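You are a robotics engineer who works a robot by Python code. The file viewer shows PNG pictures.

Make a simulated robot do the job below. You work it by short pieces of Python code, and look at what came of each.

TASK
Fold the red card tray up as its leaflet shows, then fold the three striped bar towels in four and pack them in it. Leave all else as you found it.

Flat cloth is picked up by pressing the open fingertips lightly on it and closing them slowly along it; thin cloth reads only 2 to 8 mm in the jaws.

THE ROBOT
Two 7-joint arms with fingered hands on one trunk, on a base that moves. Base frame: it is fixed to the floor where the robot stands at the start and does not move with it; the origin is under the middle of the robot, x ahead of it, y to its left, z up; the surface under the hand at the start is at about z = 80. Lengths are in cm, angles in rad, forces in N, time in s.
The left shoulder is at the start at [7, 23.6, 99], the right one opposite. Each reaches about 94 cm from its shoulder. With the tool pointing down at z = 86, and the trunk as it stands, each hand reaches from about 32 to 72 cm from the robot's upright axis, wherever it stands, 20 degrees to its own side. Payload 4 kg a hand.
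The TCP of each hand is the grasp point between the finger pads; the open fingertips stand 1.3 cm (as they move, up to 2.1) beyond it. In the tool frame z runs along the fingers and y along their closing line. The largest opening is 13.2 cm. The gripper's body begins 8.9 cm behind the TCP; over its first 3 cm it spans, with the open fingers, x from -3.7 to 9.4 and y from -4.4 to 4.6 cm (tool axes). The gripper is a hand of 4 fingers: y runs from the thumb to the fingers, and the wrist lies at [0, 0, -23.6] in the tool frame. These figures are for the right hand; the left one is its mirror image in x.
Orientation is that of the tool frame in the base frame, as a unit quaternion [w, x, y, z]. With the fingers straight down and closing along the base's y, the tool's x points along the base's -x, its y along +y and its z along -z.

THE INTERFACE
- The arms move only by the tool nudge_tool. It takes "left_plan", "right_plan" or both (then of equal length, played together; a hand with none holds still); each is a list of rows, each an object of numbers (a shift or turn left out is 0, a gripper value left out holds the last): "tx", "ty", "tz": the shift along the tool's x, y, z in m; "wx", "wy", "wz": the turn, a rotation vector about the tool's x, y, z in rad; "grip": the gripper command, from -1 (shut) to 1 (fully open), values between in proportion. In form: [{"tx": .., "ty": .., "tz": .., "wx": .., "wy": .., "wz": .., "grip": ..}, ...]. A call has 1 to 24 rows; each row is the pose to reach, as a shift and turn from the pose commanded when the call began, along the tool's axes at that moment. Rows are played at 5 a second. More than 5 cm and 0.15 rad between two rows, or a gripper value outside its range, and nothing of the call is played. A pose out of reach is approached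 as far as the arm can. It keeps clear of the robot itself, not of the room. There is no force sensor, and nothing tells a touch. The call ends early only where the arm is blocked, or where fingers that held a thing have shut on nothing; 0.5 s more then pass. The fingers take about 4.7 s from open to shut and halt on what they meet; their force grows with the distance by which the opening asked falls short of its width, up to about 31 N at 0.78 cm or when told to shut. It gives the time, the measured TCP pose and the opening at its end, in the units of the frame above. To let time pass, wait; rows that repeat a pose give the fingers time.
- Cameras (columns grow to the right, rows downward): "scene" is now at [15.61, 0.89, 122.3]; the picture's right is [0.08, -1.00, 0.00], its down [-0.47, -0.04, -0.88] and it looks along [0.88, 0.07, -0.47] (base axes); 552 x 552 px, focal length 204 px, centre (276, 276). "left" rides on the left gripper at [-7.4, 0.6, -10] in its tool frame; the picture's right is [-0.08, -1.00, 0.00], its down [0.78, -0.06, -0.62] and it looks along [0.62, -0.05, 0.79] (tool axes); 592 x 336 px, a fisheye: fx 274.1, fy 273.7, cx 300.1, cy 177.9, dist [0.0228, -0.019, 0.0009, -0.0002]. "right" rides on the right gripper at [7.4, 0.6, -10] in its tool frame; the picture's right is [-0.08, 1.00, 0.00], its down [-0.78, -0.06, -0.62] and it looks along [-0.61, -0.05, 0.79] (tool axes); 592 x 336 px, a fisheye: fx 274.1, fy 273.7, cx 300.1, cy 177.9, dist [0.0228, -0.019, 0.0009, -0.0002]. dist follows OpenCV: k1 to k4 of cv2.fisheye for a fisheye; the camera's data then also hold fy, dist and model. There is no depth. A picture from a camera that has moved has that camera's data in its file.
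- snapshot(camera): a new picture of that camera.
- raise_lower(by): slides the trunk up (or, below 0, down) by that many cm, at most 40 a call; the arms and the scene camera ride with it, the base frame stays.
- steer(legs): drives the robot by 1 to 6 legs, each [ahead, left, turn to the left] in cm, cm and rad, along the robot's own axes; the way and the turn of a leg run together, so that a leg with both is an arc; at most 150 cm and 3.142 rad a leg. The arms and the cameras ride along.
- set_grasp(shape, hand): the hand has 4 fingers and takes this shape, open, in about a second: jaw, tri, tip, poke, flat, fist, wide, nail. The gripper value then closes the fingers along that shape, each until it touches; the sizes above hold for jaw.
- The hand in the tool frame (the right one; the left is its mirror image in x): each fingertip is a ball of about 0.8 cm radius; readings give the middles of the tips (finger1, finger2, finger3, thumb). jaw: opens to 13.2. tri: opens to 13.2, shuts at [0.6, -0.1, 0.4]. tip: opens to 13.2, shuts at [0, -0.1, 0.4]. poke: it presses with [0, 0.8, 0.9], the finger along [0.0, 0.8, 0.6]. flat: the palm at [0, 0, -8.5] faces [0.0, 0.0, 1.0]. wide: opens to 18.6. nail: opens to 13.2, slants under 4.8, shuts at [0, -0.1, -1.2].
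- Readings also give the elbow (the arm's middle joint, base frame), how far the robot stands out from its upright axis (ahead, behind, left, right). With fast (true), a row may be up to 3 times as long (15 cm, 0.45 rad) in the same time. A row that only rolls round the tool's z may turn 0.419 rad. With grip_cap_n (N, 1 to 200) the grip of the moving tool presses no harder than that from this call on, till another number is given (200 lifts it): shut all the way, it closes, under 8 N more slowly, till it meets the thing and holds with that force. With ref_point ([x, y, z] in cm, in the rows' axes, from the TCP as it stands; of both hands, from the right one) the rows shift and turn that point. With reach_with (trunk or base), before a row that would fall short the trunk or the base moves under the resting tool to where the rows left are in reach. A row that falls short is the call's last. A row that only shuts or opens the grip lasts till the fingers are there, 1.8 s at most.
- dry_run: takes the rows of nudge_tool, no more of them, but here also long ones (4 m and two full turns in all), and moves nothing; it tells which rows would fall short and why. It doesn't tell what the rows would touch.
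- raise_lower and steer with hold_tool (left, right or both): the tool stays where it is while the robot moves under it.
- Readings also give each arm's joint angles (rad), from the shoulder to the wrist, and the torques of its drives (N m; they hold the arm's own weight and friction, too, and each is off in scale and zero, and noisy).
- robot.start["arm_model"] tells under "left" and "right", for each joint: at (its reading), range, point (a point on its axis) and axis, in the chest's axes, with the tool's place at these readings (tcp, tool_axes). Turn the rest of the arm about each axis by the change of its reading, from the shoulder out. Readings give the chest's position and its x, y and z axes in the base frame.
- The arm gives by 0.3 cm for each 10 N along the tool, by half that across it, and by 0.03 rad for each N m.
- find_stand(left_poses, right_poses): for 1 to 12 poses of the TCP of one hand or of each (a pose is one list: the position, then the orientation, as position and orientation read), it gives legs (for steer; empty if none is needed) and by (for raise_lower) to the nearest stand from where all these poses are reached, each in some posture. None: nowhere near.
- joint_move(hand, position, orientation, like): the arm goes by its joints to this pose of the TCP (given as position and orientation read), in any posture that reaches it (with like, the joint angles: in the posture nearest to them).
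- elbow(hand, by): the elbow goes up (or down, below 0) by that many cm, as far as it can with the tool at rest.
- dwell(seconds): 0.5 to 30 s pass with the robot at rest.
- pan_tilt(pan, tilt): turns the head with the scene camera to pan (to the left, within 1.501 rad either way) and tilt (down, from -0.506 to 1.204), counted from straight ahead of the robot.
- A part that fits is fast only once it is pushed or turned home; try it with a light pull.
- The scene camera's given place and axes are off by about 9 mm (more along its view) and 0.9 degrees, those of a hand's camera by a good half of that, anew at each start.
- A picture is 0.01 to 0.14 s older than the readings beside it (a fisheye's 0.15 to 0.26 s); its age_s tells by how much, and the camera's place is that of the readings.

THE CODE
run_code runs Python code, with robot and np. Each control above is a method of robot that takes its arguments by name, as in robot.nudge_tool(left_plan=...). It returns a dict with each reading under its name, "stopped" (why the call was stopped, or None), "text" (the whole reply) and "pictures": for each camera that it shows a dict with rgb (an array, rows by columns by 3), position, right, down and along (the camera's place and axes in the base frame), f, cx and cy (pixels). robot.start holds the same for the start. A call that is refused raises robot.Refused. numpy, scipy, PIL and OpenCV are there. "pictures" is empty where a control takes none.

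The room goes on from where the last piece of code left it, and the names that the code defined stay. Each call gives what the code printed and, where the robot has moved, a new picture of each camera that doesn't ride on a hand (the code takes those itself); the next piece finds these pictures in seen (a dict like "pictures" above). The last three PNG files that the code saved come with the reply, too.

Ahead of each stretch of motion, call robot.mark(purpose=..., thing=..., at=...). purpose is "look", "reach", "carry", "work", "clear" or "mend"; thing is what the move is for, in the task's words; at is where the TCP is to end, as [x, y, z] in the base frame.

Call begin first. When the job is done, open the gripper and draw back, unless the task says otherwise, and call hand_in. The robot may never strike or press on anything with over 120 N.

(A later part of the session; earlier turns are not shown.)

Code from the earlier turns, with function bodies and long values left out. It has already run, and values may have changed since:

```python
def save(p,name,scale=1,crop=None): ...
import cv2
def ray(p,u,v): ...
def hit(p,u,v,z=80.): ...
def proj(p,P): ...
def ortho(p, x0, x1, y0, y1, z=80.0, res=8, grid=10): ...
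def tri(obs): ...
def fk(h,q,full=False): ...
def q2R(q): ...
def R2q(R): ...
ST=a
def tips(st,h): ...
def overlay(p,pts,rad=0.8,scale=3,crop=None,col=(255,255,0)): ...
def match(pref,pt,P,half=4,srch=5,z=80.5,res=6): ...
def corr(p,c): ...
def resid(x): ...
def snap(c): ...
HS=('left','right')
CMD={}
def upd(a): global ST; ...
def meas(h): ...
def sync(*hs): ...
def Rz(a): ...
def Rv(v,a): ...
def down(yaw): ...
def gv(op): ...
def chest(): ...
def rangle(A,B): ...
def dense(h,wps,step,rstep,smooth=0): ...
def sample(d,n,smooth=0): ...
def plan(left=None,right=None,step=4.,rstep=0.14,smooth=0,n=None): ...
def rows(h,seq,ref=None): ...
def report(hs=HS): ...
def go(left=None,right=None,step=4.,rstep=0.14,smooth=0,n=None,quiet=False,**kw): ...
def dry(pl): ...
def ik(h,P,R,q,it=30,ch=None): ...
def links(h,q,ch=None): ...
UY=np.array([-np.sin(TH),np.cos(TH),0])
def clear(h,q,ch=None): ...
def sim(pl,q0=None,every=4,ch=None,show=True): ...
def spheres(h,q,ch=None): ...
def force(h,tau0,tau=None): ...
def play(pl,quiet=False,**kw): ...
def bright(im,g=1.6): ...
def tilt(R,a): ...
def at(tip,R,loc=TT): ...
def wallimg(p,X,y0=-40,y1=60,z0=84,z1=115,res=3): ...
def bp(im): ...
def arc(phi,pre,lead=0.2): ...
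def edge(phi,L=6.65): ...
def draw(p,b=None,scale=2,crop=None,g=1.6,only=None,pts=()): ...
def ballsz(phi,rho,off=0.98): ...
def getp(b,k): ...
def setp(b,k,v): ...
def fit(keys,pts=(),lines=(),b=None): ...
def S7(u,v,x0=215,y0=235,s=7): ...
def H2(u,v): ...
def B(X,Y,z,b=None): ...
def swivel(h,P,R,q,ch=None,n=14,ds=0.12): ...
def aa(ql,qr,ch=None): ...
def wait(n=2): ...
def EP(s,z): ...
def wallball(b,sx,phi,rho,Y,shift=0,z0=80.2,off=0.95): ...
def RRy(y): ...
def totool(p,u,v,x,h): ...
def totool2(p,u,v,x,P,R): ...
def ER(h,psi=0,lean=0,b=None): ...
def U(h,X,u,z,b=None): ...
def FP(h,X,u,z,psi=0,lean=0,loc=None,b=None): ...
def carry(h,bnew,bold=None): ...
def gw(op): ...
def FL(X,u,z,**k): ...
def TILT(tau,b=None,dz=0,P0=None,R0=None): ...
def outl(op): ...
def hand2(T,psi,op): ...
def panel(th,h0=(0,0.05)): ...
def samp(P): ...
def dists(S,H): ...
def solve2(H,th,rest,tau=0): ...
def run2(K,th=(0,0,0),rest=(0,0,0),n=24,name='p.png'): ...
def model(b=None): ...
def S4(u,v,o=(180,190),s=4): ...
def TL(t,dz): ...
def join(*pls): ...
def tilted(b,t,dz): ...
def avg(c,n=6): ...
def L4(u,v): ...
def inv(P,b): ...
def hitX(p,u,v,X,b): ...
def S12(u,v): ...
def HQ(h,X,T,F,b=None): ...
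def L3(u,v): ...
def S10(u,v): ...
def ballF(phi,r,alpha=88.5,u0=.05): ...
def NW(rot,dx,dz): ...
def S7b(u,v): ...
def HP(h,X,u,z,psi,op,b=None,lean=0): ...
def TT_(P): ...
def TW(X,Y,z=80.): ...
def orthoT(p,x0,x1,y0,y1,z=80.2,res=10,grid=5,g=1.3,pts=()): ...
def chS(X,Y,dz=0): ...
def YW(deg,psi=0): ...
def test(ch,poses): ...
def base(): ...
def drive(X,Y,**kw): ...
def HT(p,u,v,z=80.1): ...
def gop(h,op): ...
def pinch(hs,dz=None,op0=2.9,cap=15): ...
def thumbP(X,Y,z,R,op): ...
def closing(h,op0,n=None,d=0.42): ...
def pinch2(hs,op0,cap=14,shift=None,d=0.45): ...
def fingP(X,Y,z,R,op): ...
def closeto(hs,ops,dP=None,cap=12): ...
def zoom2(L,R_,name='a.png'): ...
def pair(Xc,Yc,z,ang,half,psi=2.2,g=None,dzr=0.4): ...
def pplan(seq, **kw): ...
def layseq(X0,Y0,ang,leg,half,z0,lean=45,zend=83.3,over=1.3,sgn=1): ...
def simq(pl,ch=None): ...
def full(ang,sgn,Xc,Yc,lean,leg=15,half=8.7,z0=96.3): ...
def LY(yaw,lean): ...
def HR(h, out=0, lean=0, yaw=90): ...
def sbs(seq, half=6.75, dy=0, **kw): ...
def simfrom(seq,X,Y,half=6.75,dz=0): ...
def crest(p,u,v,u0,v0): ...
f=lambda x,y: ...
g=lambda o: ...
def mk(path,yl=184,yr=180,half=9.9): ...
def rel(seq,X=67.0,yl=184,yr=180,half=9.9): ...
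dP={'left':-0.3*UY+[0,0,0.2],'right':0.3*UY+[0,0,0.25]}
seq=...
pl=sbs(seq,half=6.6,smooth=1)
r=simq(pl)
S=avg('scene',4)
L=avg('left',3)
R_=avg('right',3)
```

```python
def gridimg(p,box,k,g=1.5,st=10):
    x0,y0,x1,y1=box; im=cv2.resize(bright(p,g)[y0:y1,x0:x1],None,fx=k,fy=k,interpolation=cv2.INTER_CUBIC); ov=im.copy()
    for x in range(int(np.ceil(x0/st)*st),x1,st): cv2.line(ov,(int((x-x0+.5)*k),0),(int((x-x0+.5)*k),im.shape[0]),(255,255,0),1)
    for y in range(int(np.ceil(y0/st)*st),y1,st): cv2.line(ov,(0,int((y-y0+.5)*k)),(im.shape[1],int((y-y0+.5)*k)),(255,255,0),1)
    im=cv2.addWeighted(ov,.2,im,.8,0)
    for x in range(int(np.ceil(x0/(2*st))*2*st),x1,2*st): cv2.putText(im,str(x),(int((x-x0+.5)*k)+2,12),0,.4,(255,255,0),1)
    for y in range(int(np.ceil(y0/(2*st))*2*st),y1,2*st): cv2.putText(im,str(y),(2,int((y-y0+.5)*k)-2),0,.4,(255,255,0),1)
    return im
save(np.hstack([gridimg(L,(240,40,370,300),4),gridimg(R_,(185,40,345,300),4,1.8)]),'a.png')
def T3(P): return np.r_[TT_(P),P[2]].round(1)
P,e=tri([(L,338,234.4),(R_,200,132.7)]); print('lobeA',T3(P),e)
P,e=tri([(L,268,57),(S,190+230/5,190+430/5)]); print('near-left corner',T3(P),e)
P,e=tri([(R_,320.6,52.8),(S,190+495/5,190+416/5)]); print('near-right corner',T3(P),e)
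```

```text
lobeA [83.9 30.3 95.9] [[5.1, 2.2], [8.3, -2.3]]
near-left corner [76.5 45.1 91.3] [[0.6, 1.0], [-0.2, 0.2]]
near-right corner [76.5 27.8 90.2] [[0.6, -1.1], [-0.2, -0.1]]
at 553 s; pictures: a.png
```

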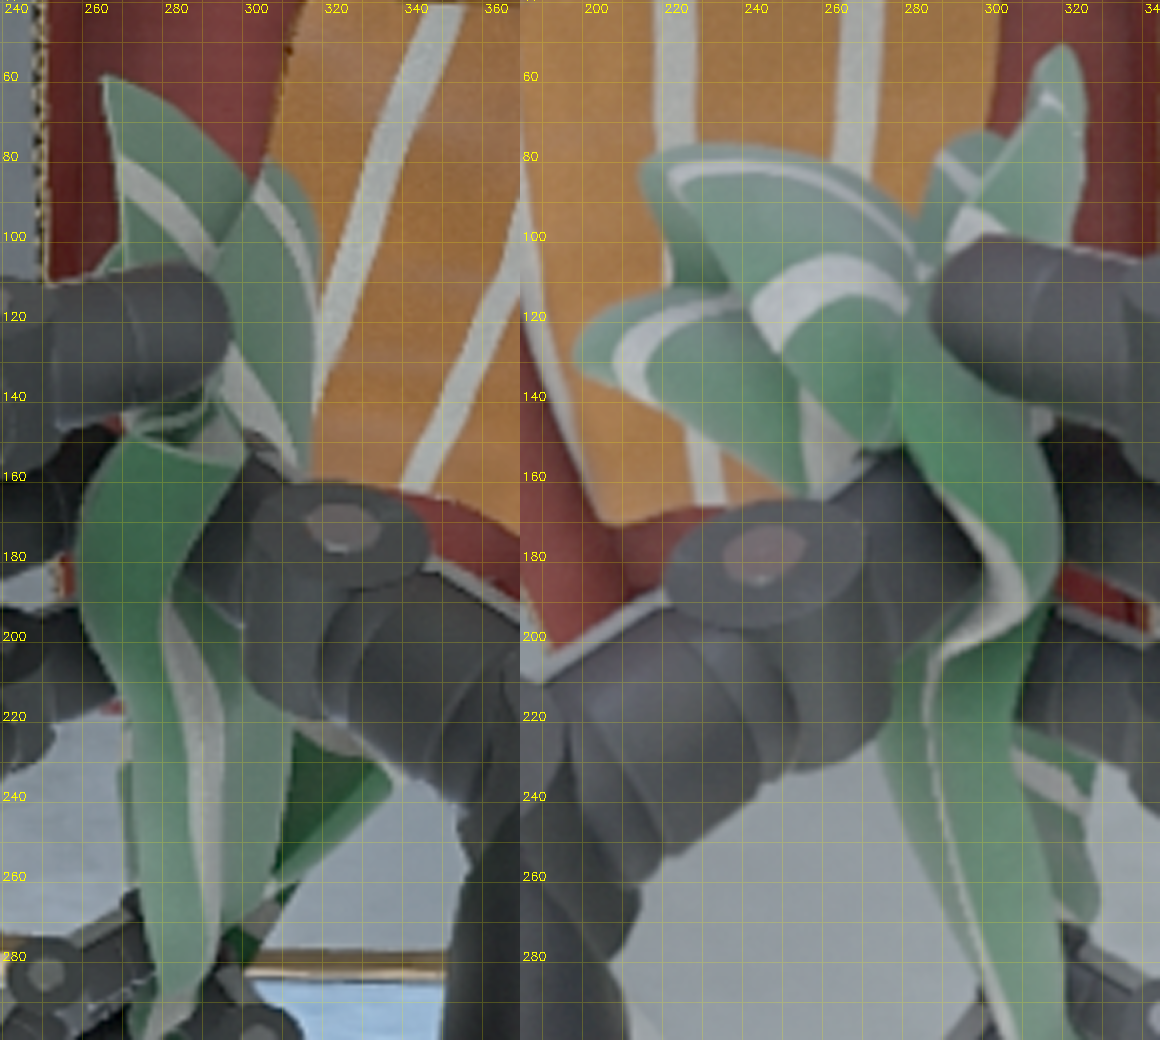

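```python
Pr=CMD['right'][0]
for nm,uv in (('A',(198,128)),('B',(214,84))):
    for z in (90,91,92,93,94,95,96):
        P=hit(R_,*uv,z=z); print(nm,T3(P),'d',np.linalg.norm(P-Pr).round(1),'inL',proj(L,P).round(0),'inS',((proj(S,P)-190)*5).round(0))
```

```text
A [87.5 33.4 90. ] d 14.7 inL [375. 173.] inS [394. 301.]
A [87.  32.9 91. ] d 13.5 inL [371. 184.] inS [402. 296.]
A [86.5 32.3 92. ] d 12.3 inL [367. 194.] inS [411. 291.]
A [86.  31.7 93. ] d 11.2 inL [363. 205.] inS [420. 286.]
A [85.5 31.1 94. ] d 10.0 inL [358. 217.] inS [429. 281.]
A [85.  30.5 95. ] d 8.9 inL [353. 228.] inS [439. 276.]
A [84.5 29.9 96. ] d 7.9 inL [348. 240.] inS [448. 270.]
B [85.  29.6 90. ] d 12.8 inL [345. 198.] inS [451. 323.]
B [84.6 29.2 91. ] d 11.7 inL [342. 206.] inS [458. 317.]
B [84.2 28.8 92. ] d 10.7 inL [339. 216.] inS [464. 312.]
B [83.9 28.4 93. ] d 9.7 inL [336. 225.] inS [471. 306.]
B [83.5 28.  94. ] d 8.8 inL [333. 234.] inS [478. 300.]
B [83.1 27.6 95. ] d 7.8 inL [330. 244.] inS [485. 293.]
B [82.7 27.2 96. ] d 7.0 inL [326. 254.] inS [493. 287.]
at 553 s; pictures: none, as the robot has not moved
```

```python
Yc=35.4
seqA=[(83.5,35.9,99.2,5,-6,None,2.6),(87.6,Yc,96.2,5,-14,None,2.4),(88.4,Yc,93.6,5,-20,None,1.6)]
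seqB=[(87.6,Yc,92.2,5,-21,None,1.5),(84.8,Yc,90.2,5,-20,None,1.8),(82.2,Yc,87.6,5,-15,None,1.6),(81.0,Yc,85.7,5,-10,None,1.2)]
pl=sbs(seqA+seqB,half=6.6,smooth=1,rstep=0.11)
r=simq(pl); print(len(pl['left']), r[:4], r[4]); dry(pl)
# distance of arm spheres to the leaflet stand's top edge
def segd(P,A,B_):
    d=B_-A; t=np.clip((P-A)@d/(d@d),0,1); return np.linalg.norm(P-(A+t[:,None]*d),axis=1)
A0,B0=TW(61.5,-0.3,106.5),TW(64.2,41.6,106.5)
q={h:np.array(ST[h+'_joint angles'],float) for h in HS}
for i in range(len(pl['left'])):
    out=[]
    for h in HS:
        q[h],e=ik(h,pl[h][i][0],pl[h][i][1],q[h]); sp=spheres(h,q[h],None); out.append((segd(sp[:,:3],A0,B0)-sp[:,3]).min().round(1))
    print(i,T3(pl['left'][i][0]),out,q['left'].round(2))
```

```text
14 (np.float64(4.477719554004199e-06), np.float64(5.697026617740403), array([ 8.3062992 , 19.60940249, 12.67499986]), np.float64(0.28217535776853087)) {'left': array([ 1.83850995,  0.24201405, -2.25111611,  1.71766018, -0.8225197 ,  0.00996204, -0.11984679]), 'right': array([ 1.74936429,  0.37842539, -2.10183721,  1.73308491, -0.95971518, -0.05677319, -0.25065552])}
every row is in reach
left fingertips at the last pose, as now bent (base frame): [[83.9, 37.8, 85.2], [82.7, 35.6, 85.0], [83.3, 33.3, 85.5], [84.4, 35.5, 85.7]]
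right fingertips at the last pose, as now bent (base frame): [[82.4, 20.1, 85.5], [81.9, 22.5, 85.4], [82.7, 24.7, 85.9], [83.6, 22.3, 86.1]]
0 [80.7 42.7 99.9] [np.float64(12.2), np.float64(12.9)] [ 2.08  0.3  -2.14  1.71 -1.    0.4  -0.15]
1 [83.  42.5 99.2] [np.float64(13.5), np.float64(14.3)] [ 2.07  0.28 -2.15  1.67 -0.98  0.35 -0.17]
2 [84.9 42.3 98.1] [np.float64(14.5), np.float64(15.3)] [ 2.04  0.26 -2.17  1.64 -0.95  0.29 -0.18]
3 [86.6 42.1 96.8] [np.float64(15.2), np.float64(16.0)] [ 2.02  0.25 -2.19  1.63 -0.92  0.21 -0.19]
4 [87.7 42.  95.4] [np.float64(15.5), np.float64(16.3)] [ 1.99  0.25 -2.2   1.63 -0.88  0.12 -0.18]
5 [88.1 42.  94.1] [np.float64(14.5), np.float64(15.4)] [ 1.97  0.25 -2.22  1.66 -0.85  0.03 -0.17]
6 [87.7 42.  92.8] [np.float64(13.0), np.float64(13.8)] [ 1.95  0.25 -2.23  1.69 -0.83 -0.04 -0.15]
7 [86.8 42.  91.7] [np.float64(11.6), np.float64(12.4)] [ 1.94  0.25 -2.24  1.72 -0.83 -0.07 -0.14]
8 [85.5 42.  90.7] [np.float64(10.2), np.float64(11.0)] [ 1.93  0.25 -2.24  1.75 -0.82 -0.1  -0.12]
9 [84.3 42.  89.7] [np.float64(9.2), np.float64(10.0)] [ 1.91  0.26 -2.24  1.77 -0.82 -0.1  -0.1 ]
10 [83.2 42.  88.6] [np.float64(8.6), np.float64(9.4)] [ 1.89  0.25 -2.24  1.77 -0.82 -0.09 -0.1 ]
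11 [82.3 42.  87.6] [np.float64(8.3), np.float64(9.1)] [ 1.88  0.25 -2.25  1.76 -0.82 -0.07 -0.1 ]
12 [81.6 42.  86.6] [np.float64(8.3), np.float64(9.1)] [ 1.86  0.25 -2.25  1.74 -0.82 -0.03 -0.11]
13 [81.  42.  85.7] [np.float64(8.6), np.float64(9.3)] [ 1.84  0.24 -2.25  1.72 -0.82  0.01 -0.12]
at 553 s; pictures: scene
```

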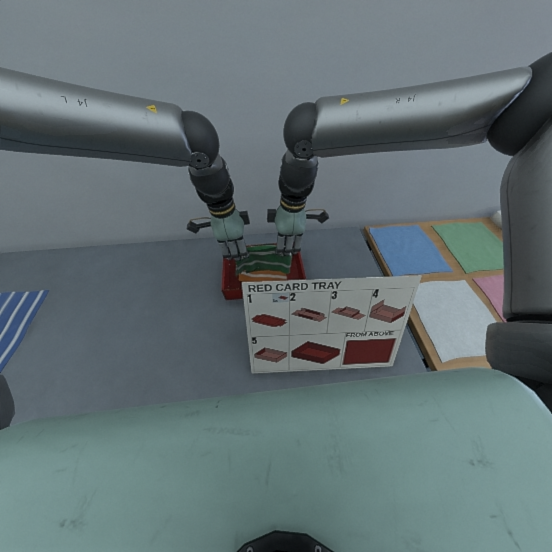

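```python
robot.mark(purpose='carry',thing='green striped bar towel',at=[float(x) for x in TW(81,Yc,85.7)])
play(sbs(seqA,half=6.6,smooth=1,rstep=0.11),grip_cap_n=13)
def look(box=(68,98,18,54),z=82.0,sc=(190,190,350,350)):
    global S,L,R_
    S=avg('scene',4); L=avg('left',3); R_=avg('right',3)
    save(np.vstack([bright(L,1.5),bright(R_,1.8)]),'h.png',1.8)
    save(bright(S,1.4),'s.png',5,crop=sc)
look()
```

```text
left t 554.9 P [91.43 34.92 93.66] err [ 0.03 -0.06  0.06] [ 0.005  0.002 -0.001] open 0.46 
   q [1.972, 0.244, -2.227, 1.669, -0.845, 0.003, -0.161] tau [20.36, 1.07, 8.08, -3.55, 0.17, -0.32, -0.09] 
   elbow [70.3, 60.89, 137.01] tips [[-2.29, 0.44, 0.27], [0.03, 1.37, 0.5], [2.34, 0.57, 0.26], [-0.04, -0.42, 0.07]]
right t 554.9 P [90.45 21.81 94.01] err [ 0.07 -0.01  0.01] [ 0.001 -0.001  0.001] open 0.5 
   q [1.878, 0.375, -2.068, 1.681, -0.976, -0.072, -0.295] tau [22.12, 1.02, 10.26, -1.87, 0.18, -0.34, 0.09] 
   elbow [64.8, -2.09, 133.98] tips [[2.26, 0.57, 0.32], [-0.02, 1.26, 0.53], [-2.26, 0.5, 0.31], [0.04, -0.71, 0.11]]
at 555 s; pictures: scene, h.png, s.png
```

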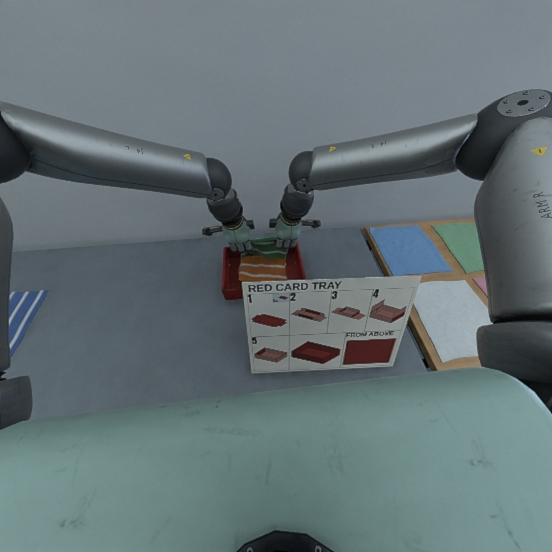

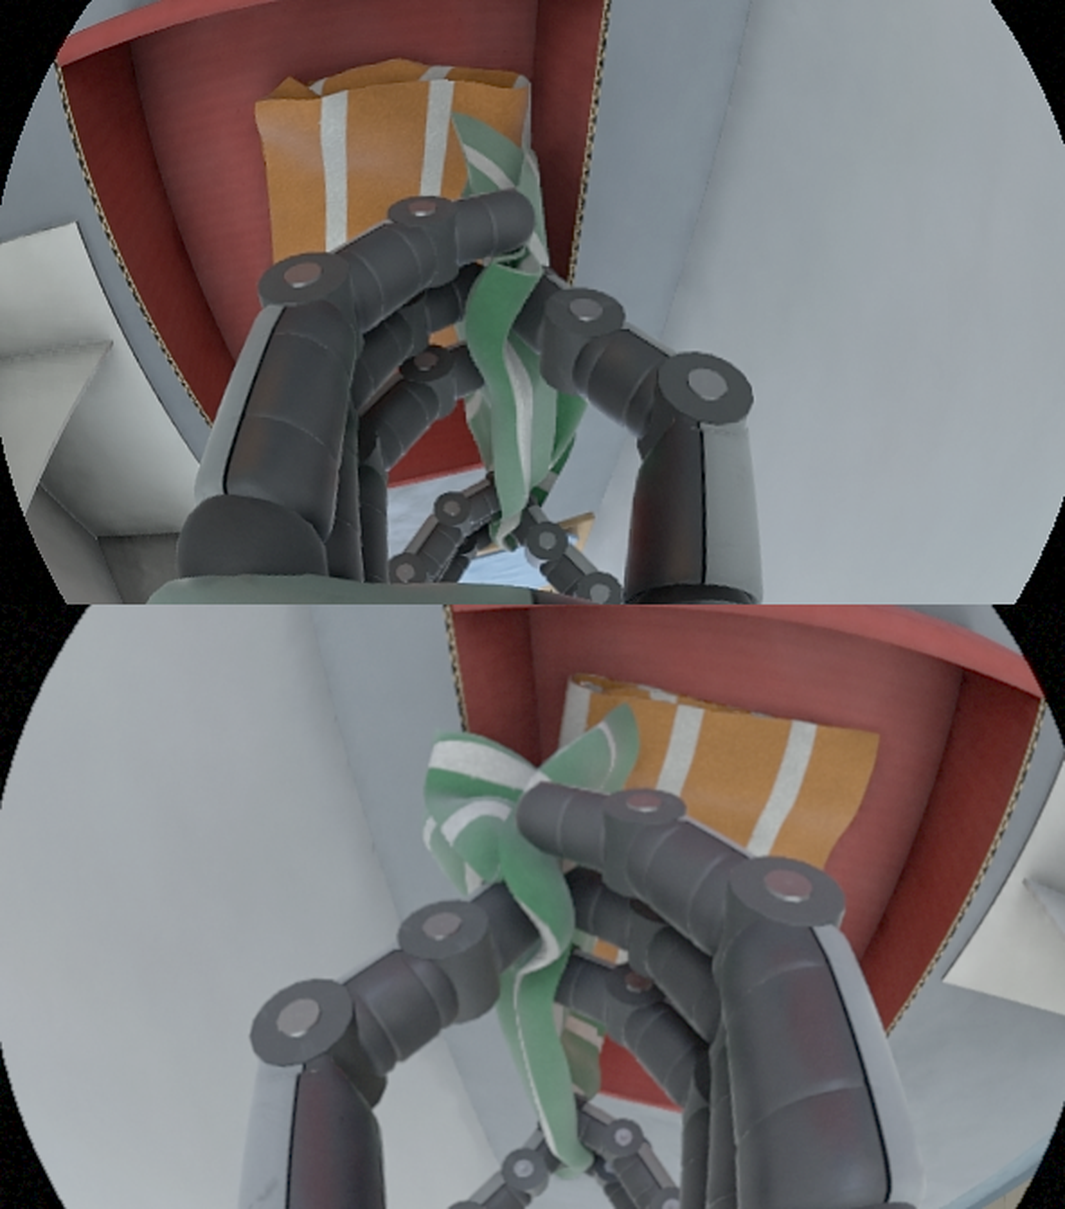

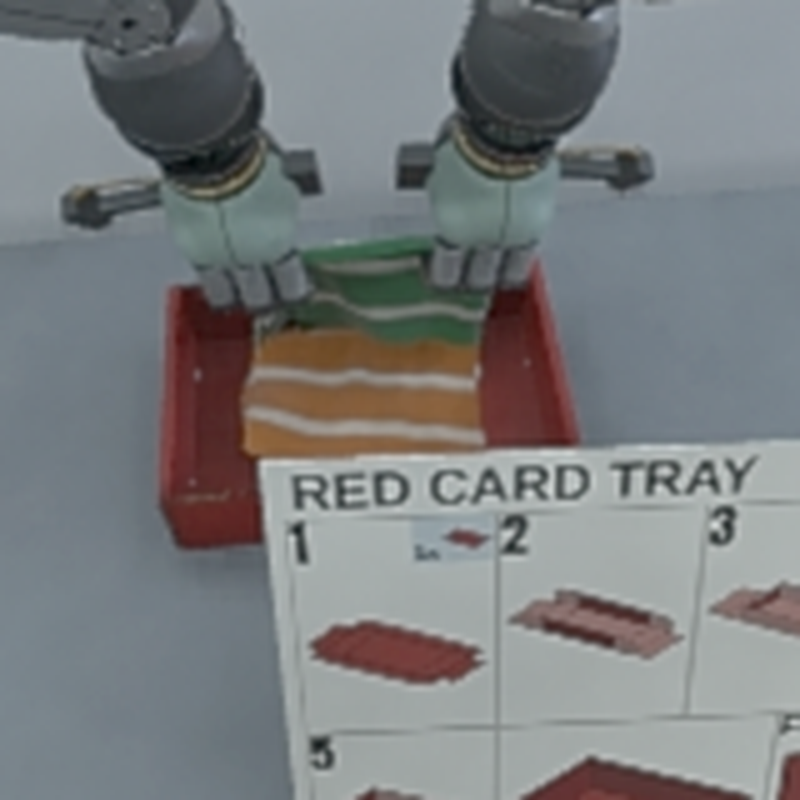

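```python
play(sbs(seqB,half=6.6,smooth=1,rstep=0.11),grip_cap_n=13)
look()
```

```text
left t 557.1 P [84.02 35.54 85.76] err [-0.01 -0.02  0.06] [-0.001 -0.     0.   ] open 0.46 
   q [1.799, 0.283, -2.178, 1.726, -0.89, -0.028, -0.15] tau [20.59, 0.44, 8.55, -1.85, -0.03, -0.24, 0.0] 
   elbow [71.7, 62.11, 131.39] tips [[-2.29, 0.44, 0.27], [0.03, 1.37, 0.5], [2.34, 0.57, 0.26], [-0.04, -0.42, 0.07]]
right t 557.1 P [83.   22.31 86.1 ] err [ 0.   -0.09 -0.  ] [ 0.002 -0.004  0.002] open 0.5 
   q [1.749, 0.387, -2.091, 1.751, -0.967, -0.075, -0.246] tau [22.04, 1.81, 9.47, -0.16, 0.08, -0.26, 0.04] 
   elbow [65.49, -2.61, 129.7] tips [[2.26, 0.57, 0.32], [-0.02, 1.26, 0.53], [-2.26, 0.5, 0.31], [0.04, -0.71, 0.11]]
at 557 s; pictures: scene, h.png, s.png
```

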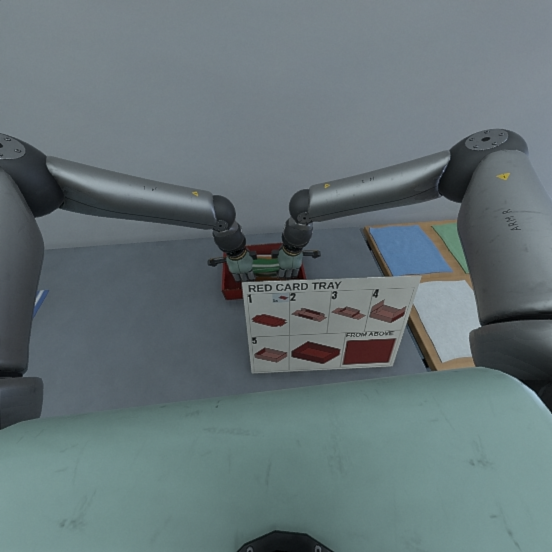

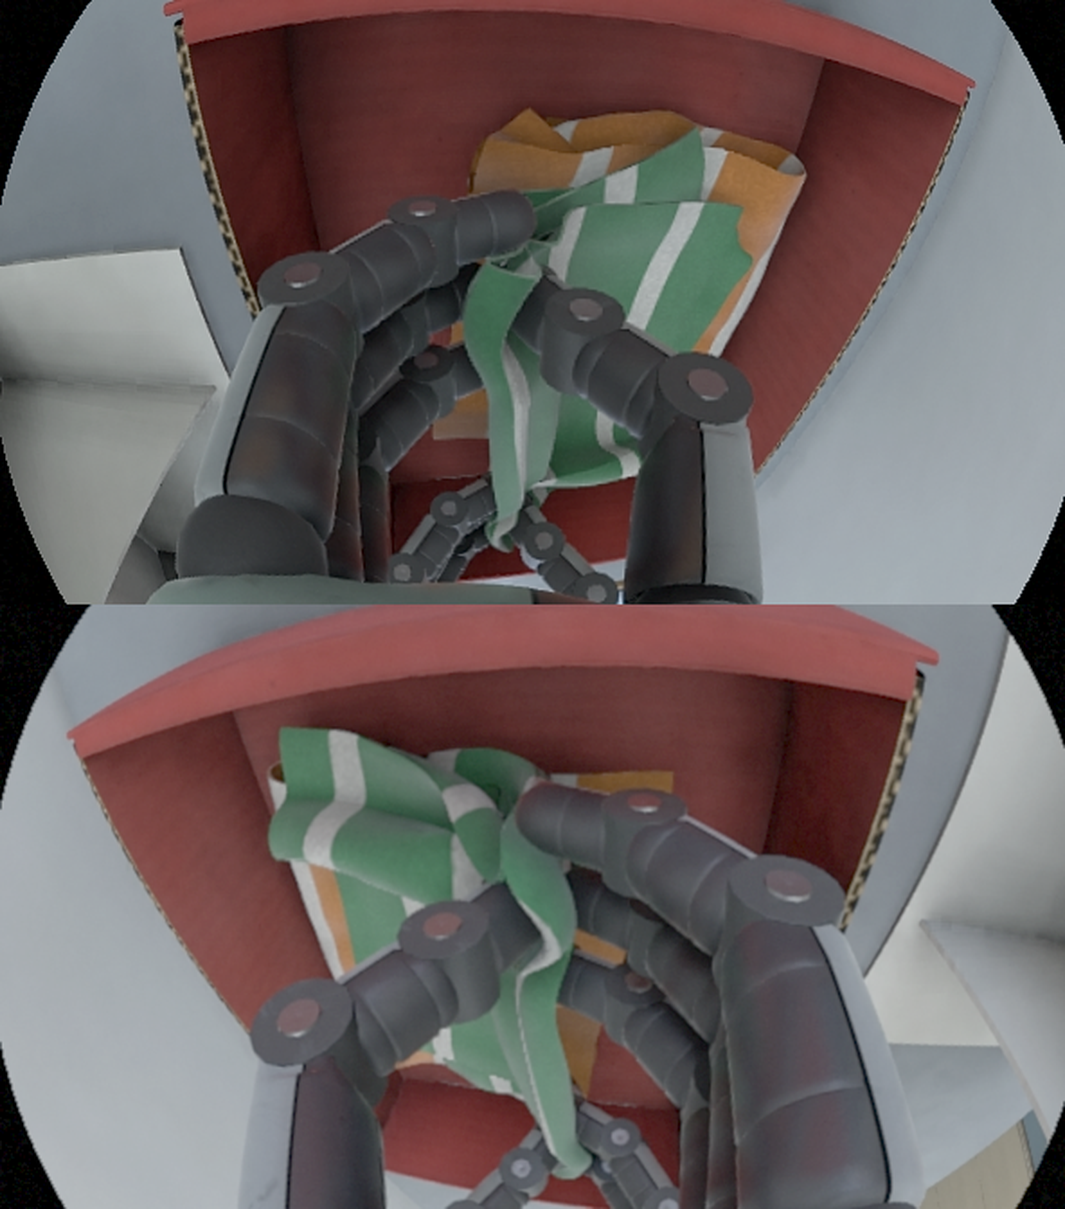

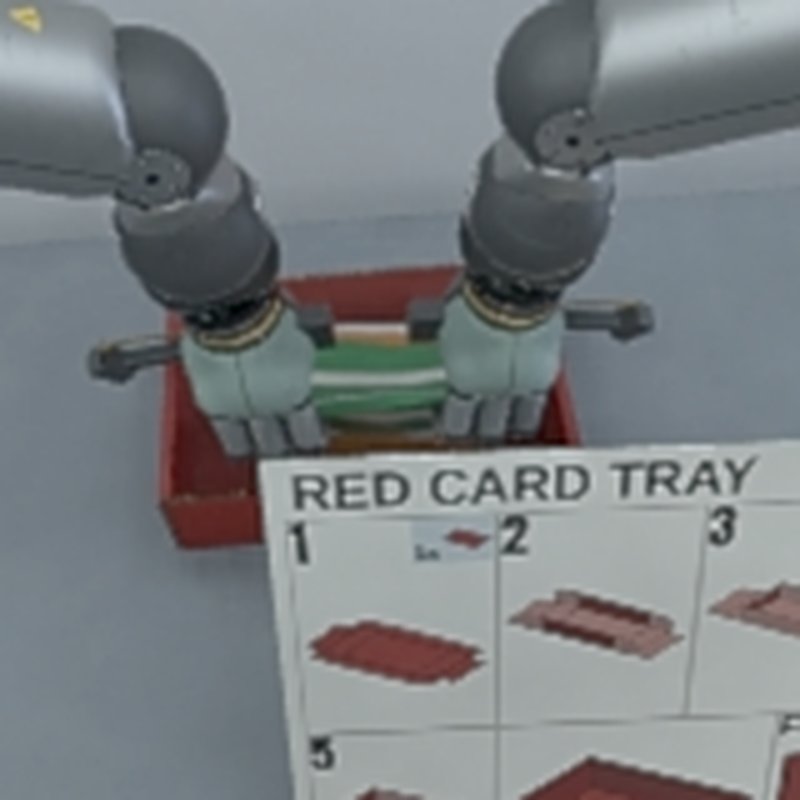

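```python
seqC=[(80.8,Yc,85.4,5,-8,1.6,0.8),(80.0,Yc,85.3,5,-3,2.6,0.7),(78.9,Yc,86.3,5,4,2.8,0.9),(78.0,Yc,88.6,5,6,2.8,1.3),(78.3,Yc,93,5,3,3.2,2.2)]
pl=sbs(seqC,half=6.6,rstep=0.09)
r=simq(pl); print(len(pl['left']), r[:4])
robot.mark(purpose='clear',thing='green striped bar towel',at=[float(x) for x in TW(78.3,Yc,93)])
play(pl,grip_cap_n=13)
look()
save(np.hstack([orthoT(L,68,98,18,54,z=83,res=16),orthoT(R_,68,98,18,54,z=83,res=16,g=1.7)]),'o.png')
```

```text
11 (np.float64(9.051934165433043e-05), np.float64(5.696025661169185), array([ 8.78951527, 23.70728316, 12.43904943]), np.float64(0.32916412956203667))
left t 559.8 P [81.26 35.74 93.16] err [-0.07 -0.03  0.16] [ 0.     0.001 -0.002] open 3.08 
   q [1.918, 0.293, -2.1, 1.684, -1.031, 0.349, -0.169] tau [19.53, 0.15, 8.82, -2.81, 0.26, 0.23, -0.08] 
   elbow [70.71, 62.4, 135.39] tips [[-2.38, 2.36, 0.5], [-0.03, 2.39, 0.56], [2.26, 2.29, 0.48], [0.01, -2.53, 0.43]]
right t 559.8 P [80.3  22.56 93.48] err [-0.01 -0.05  0.08] [ 0.003 -0.002 -0.001] open 3.1 
   q [1.866, 0.384, -2.012, 1.7, -1.134, 0.298, -0.26] tau [21.75, 0.71, 10.07, -1.09, 0.07, 0.18, 0.08] 
   elbow [64.79, -2.32, 133.68] tips [[2.36, 2.37, 0.49], [0.01, 2.37, 0.45], [-2.28, 2.47, 0.54], [0.01, -2.65, 0.35]]
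at 560 s; pictures: scene, h.png, s.png, o.png
```

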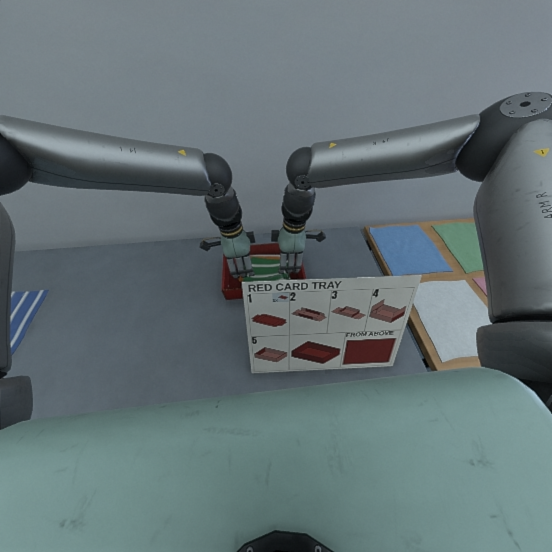

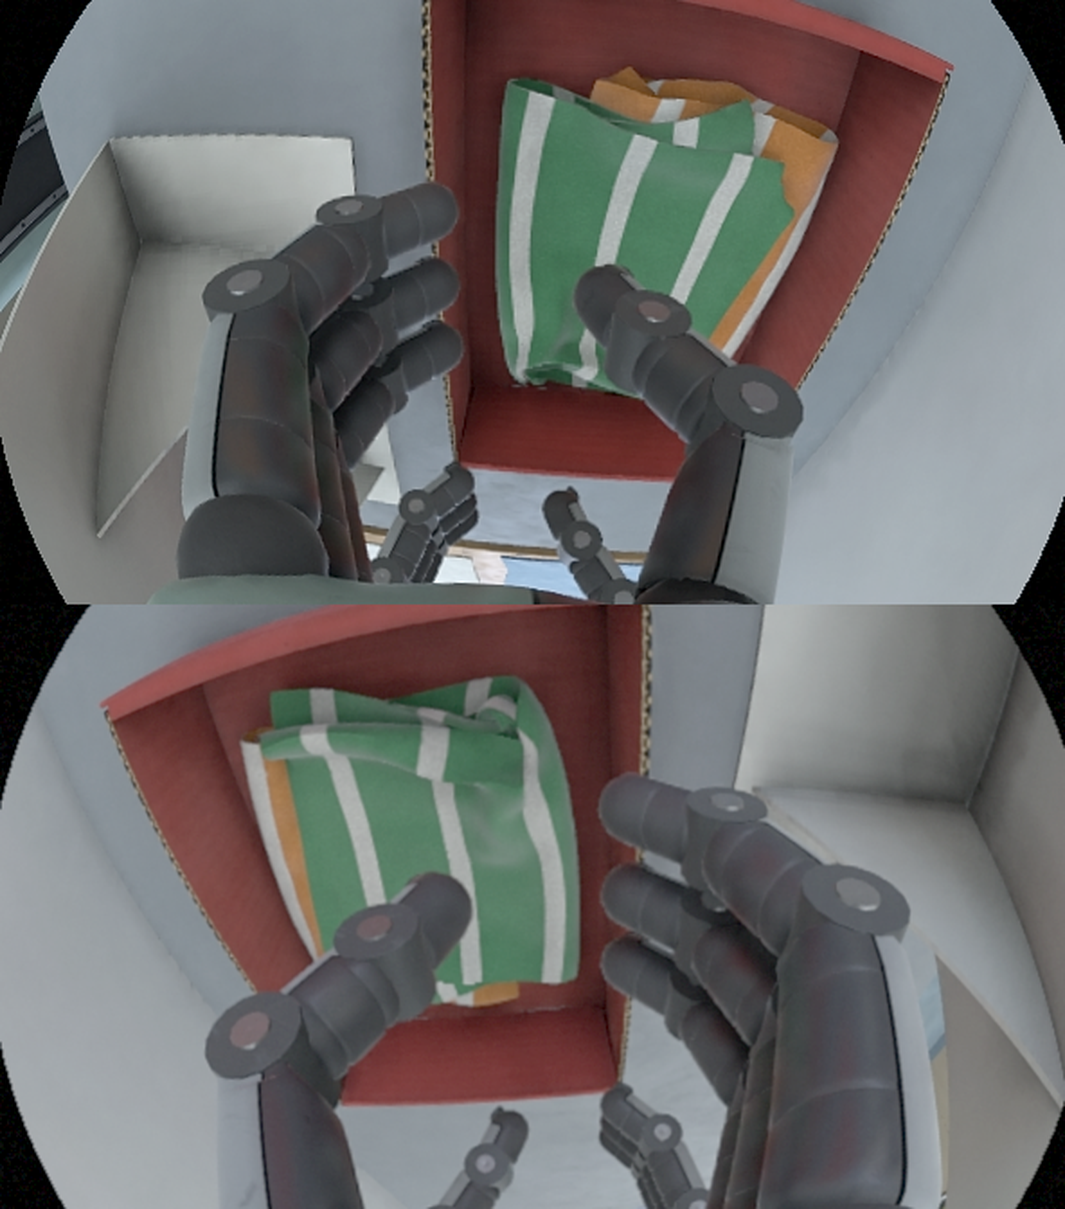

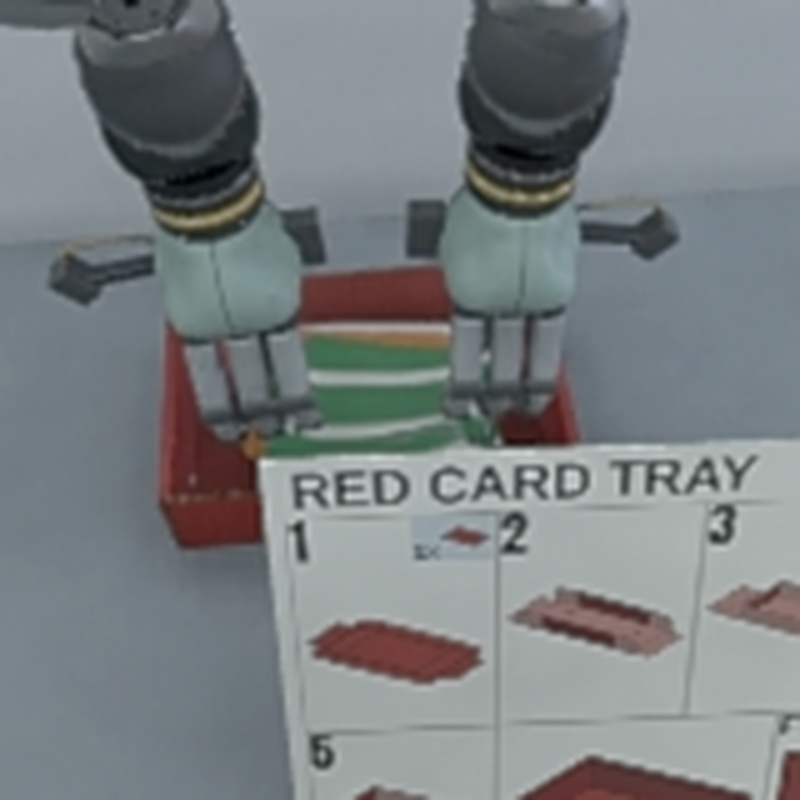

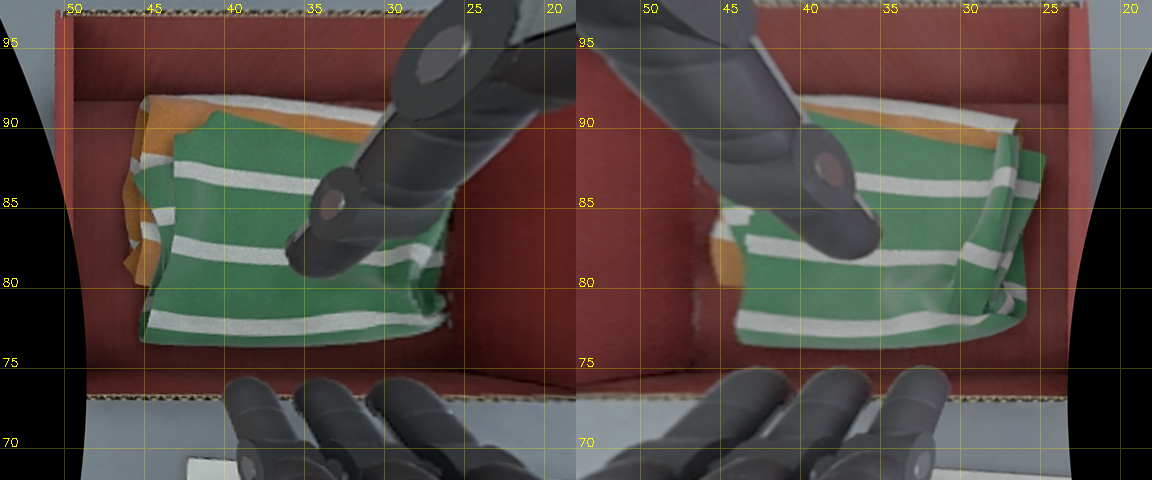

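```python
k=1.8; o=336*1.8
for nm,l,r in [('mid stripe left end',(540,95),(553,980)),('2nd stripe left end',(645,138),(472,982)),('crease corner',(508,84),(574,976))]:
    P,e=tri([(L,l[0]/k,l[1]/k),(R_,r[0]/k,(r[1]-o)/k)]); print(nm,T3(P),e)
save(np.hstack([gridimg(L,(260,20,480,240),4),gridimg(R_,(120,20,340,240),4,1.8)]),'a.png')
print(base())
```

```text
mid stripe left end [78.  44.4 82.4] [[-0.5, -0.1], [-0.4, 0.0]]
2nd stripe left end [82.7 43.2 83.1] [[0.2, 0.1], [0.2, -0.0]]
crease corner [76.6 44.7 82. ] [[0.1, 0.0], [0.1, -0.0]]
[25.70994956 37.06604097 -0.081     ]
at 560 s; pictures: a.png
```

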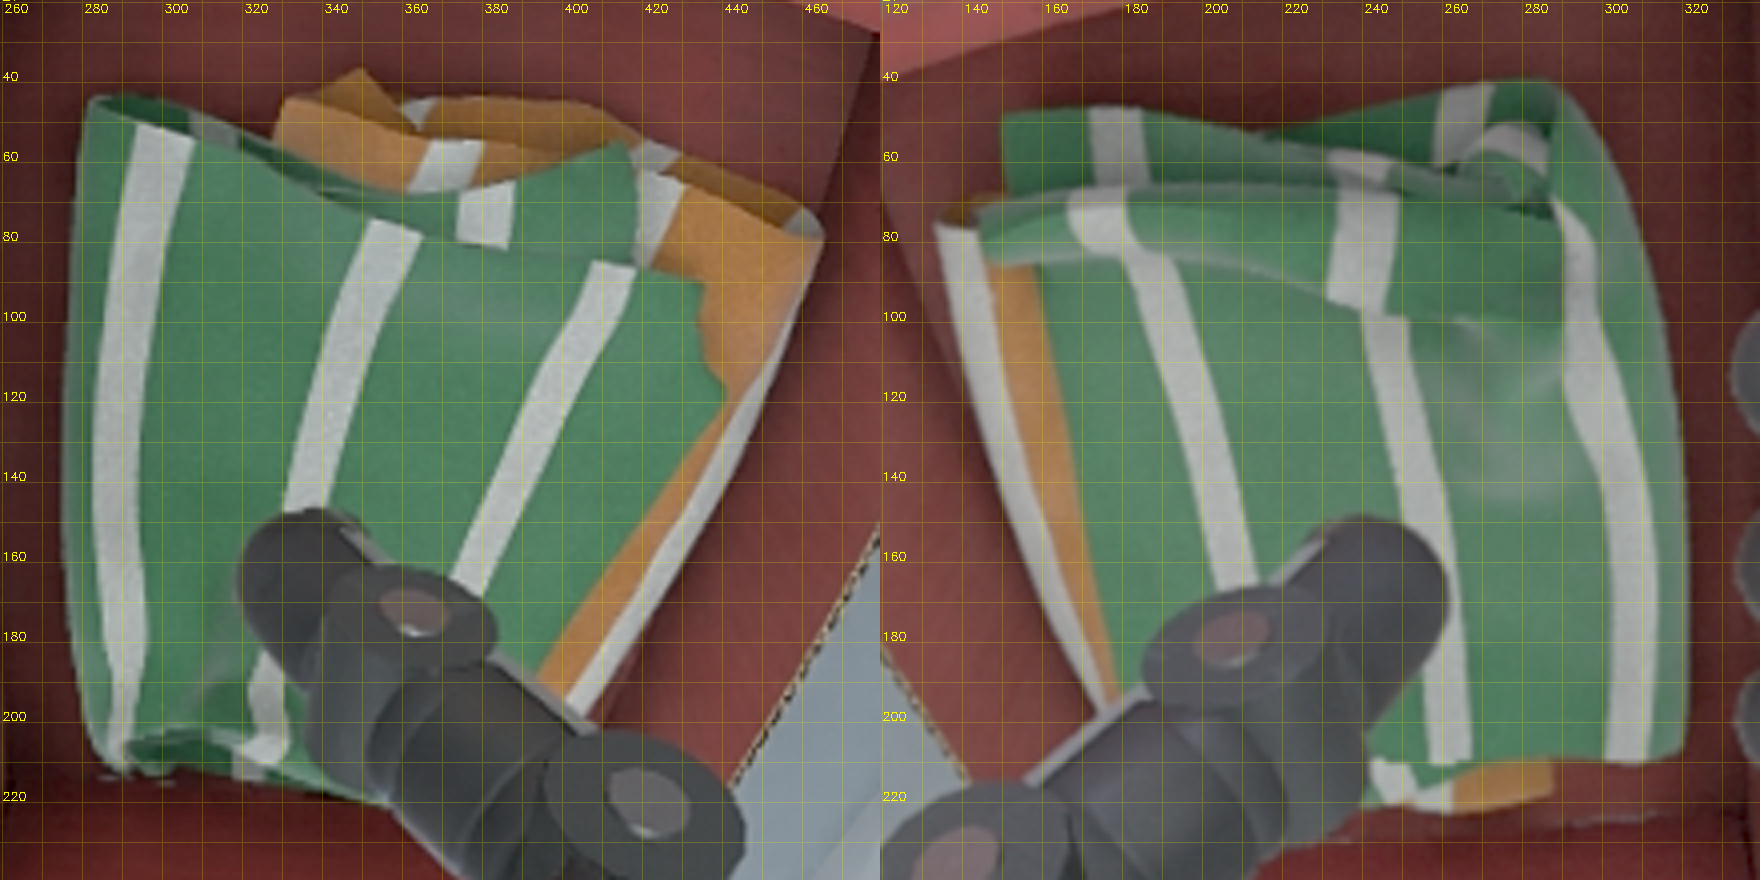

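```python
robot.mark(purpose='reach',thing='blue striped bar towel',at=[float(x) for x in TW(65.7,129,81.2)])
a=drive(22.7,121)
print([ (TT_(CMD[h][0]).round(2),CMD[h][0][2].round(2),ST[h+'_opening']) for h in HS])
S=avg('scene',4); L=avg('left',3); R_=avg('right',3)
save(np.vstack([bright(L,1.5),bright(R_,1.8)]),'h.png',1.6)
save(np.hstack([orthoT(S,40,92,108,150,z=80.1,res=12),orthoT(L,40,92,108,150,z=80.1,res=12),orthoT(R_,40,92,108,150,z=80.1,res=12,g=1.7)]),'o.png')
```

```text
leg [-3.26 83.92  0.  ] None [ 22.95 120.2   -0.08] t 564.4 chest z 125.3
[(array([ 75.41, 125.52]), np.float64(93.07), 3.1), (array([ 75.49, 112.29]), np.float64(93.43), 3.1)]
at 564 s; pictures: scene, h.png, o.png
```

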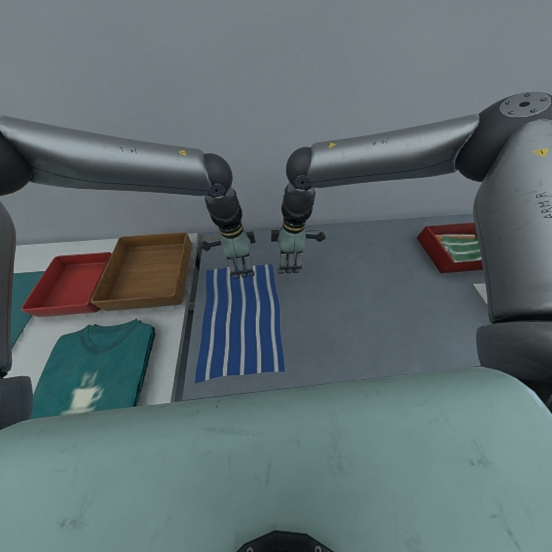

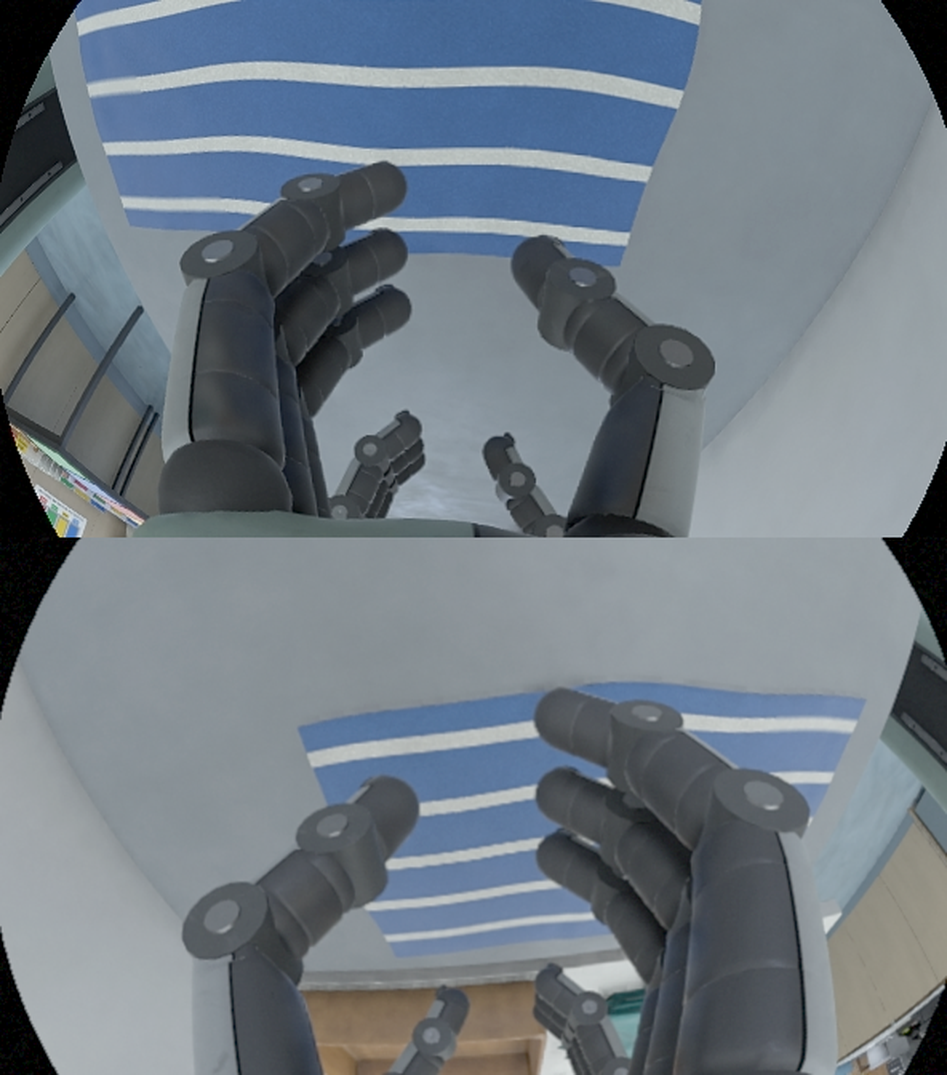

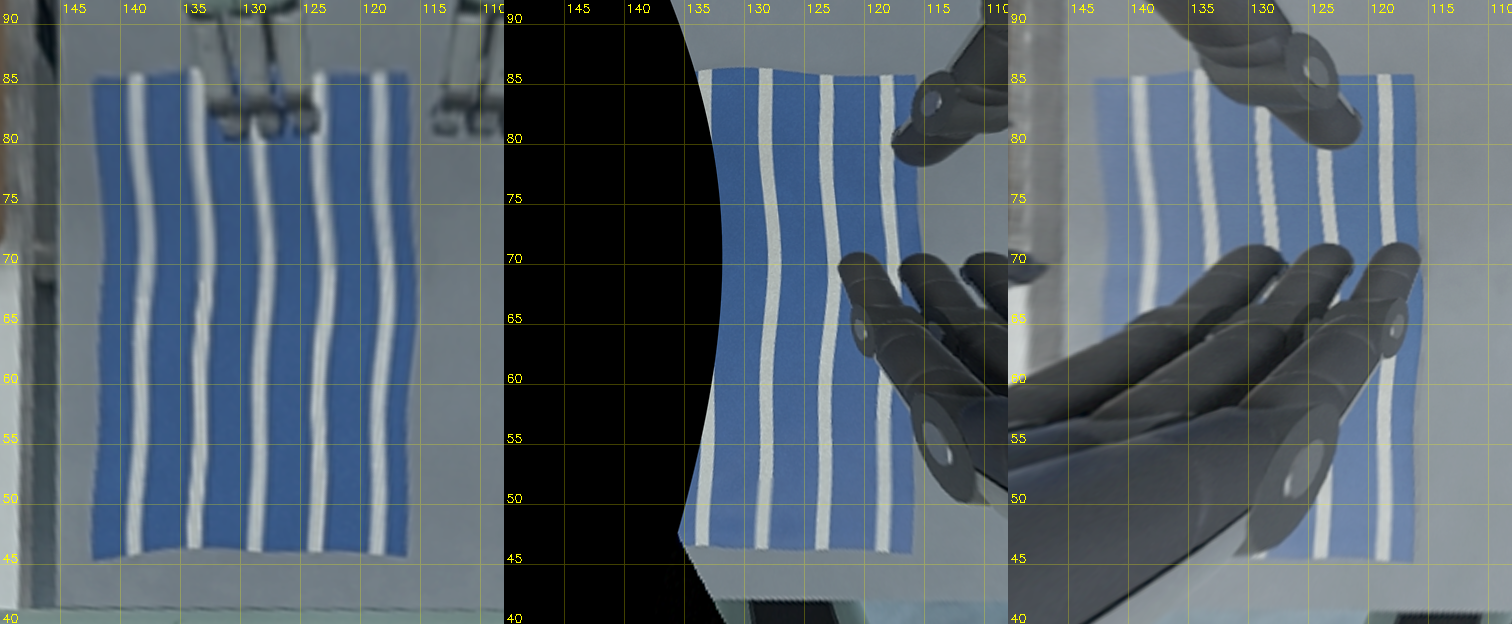

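```python
seq=[(68.5,125.8,89.5,0,9.4,2.2,7.6,3.2),(65.7,128.5,85.5,0,10.4,2.2,9.5,2.6),(65.7,128.5,83.0,0,10.4,2.2,9.5,1.5)]
pl=pplan(seq,smooth=1)
r=simq(pl); print(len(pl['left']), r[:4], r[4])
if r[0]<0.05 and r[1]>3:
    play(pl)
    S=avg('scene',4); L=avg('left',3); R_=avg('right',3)
    pts=[tuple(TT_(p)) for h in HS for p in tips(ST,h)]
    print(np.round(pts,1))
    save(np.vstack([bright(L,1.5),bright(R_,1.8)]),'h.png',1.6)
    save(np.hstack([orthoT(L,40,92,118,150,z=80.1,res=14,pts=pts),orthoT(R_,40,92,108,140,z=80.1,res=14,g=1.7,pts=pts)]),'o.png')
```

```text
13 (np.float64(1.7042591761861495e-06), np.float64(6.152452226139386), array([46.14063201, 28.44152563, 10.18888836]), np.float64(0.2658462704348441)) {'left': array([ 1.82323902,  0.5799283 , -2.29978373,  2.03582231, -0.95878923, -0.0197567 , -0.20865547]), 'right': array([ 1.68068008,  0.18271944, -2.05159048,  1.82578122, -1.09791153,  0.03035894,  0.04112491])}
left t 568.2 P [ 76.4  133.33  82.99] err [ 0.08 -0.03 -0.01] [-0.006  0.    -0.003] open 9.54 
   q [1.737, 0.635, -2.171, 2.032, -1.065, -0.059, -0.239] tau [16.45, -0.66, 8.38, -0.81, -0.06, 0.11, -0.03] 
   elbow [71.91, 157.29, 128.51] tips [[-2.25, 5.46, 0.71], [0.01, 5.56, 0.52], [2.31, 5.46, 0.63], [0.05, -5.7, 0.37]]
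right t 568.2 P [ 74.74 112.65  83.4 ] err [0.04 0.03 0.  ] [ 0.001 -0.002  0.   ] open 9.41 
   q [1.672, 0.194, -2.04, 1.834, -1.11, 0.016, 0.04] tau [20.26, 1.93, 9.71, 0.65, 0.04, 0.03, 0.04] 
   elbow [71.5, 87.51, 127.5] tips [[2.29, 5.5, 0.55], [0.0, 5.45, 0.49], [-2.32, 5.54, 0.57], [-0.01, -5.71, 0.41]]
[[ 60.3 141.1]
 [ 60.2 138.9]
 [ 60.3 136.6]
 [ 71.5 138.8]
 [ 60.2 115.8]
 [ 60.3 118.1]
 [ 60.2 120.5]
 [ 71.4 118.1]]
at 568 s; pictures: scene, h.png, o.png
```

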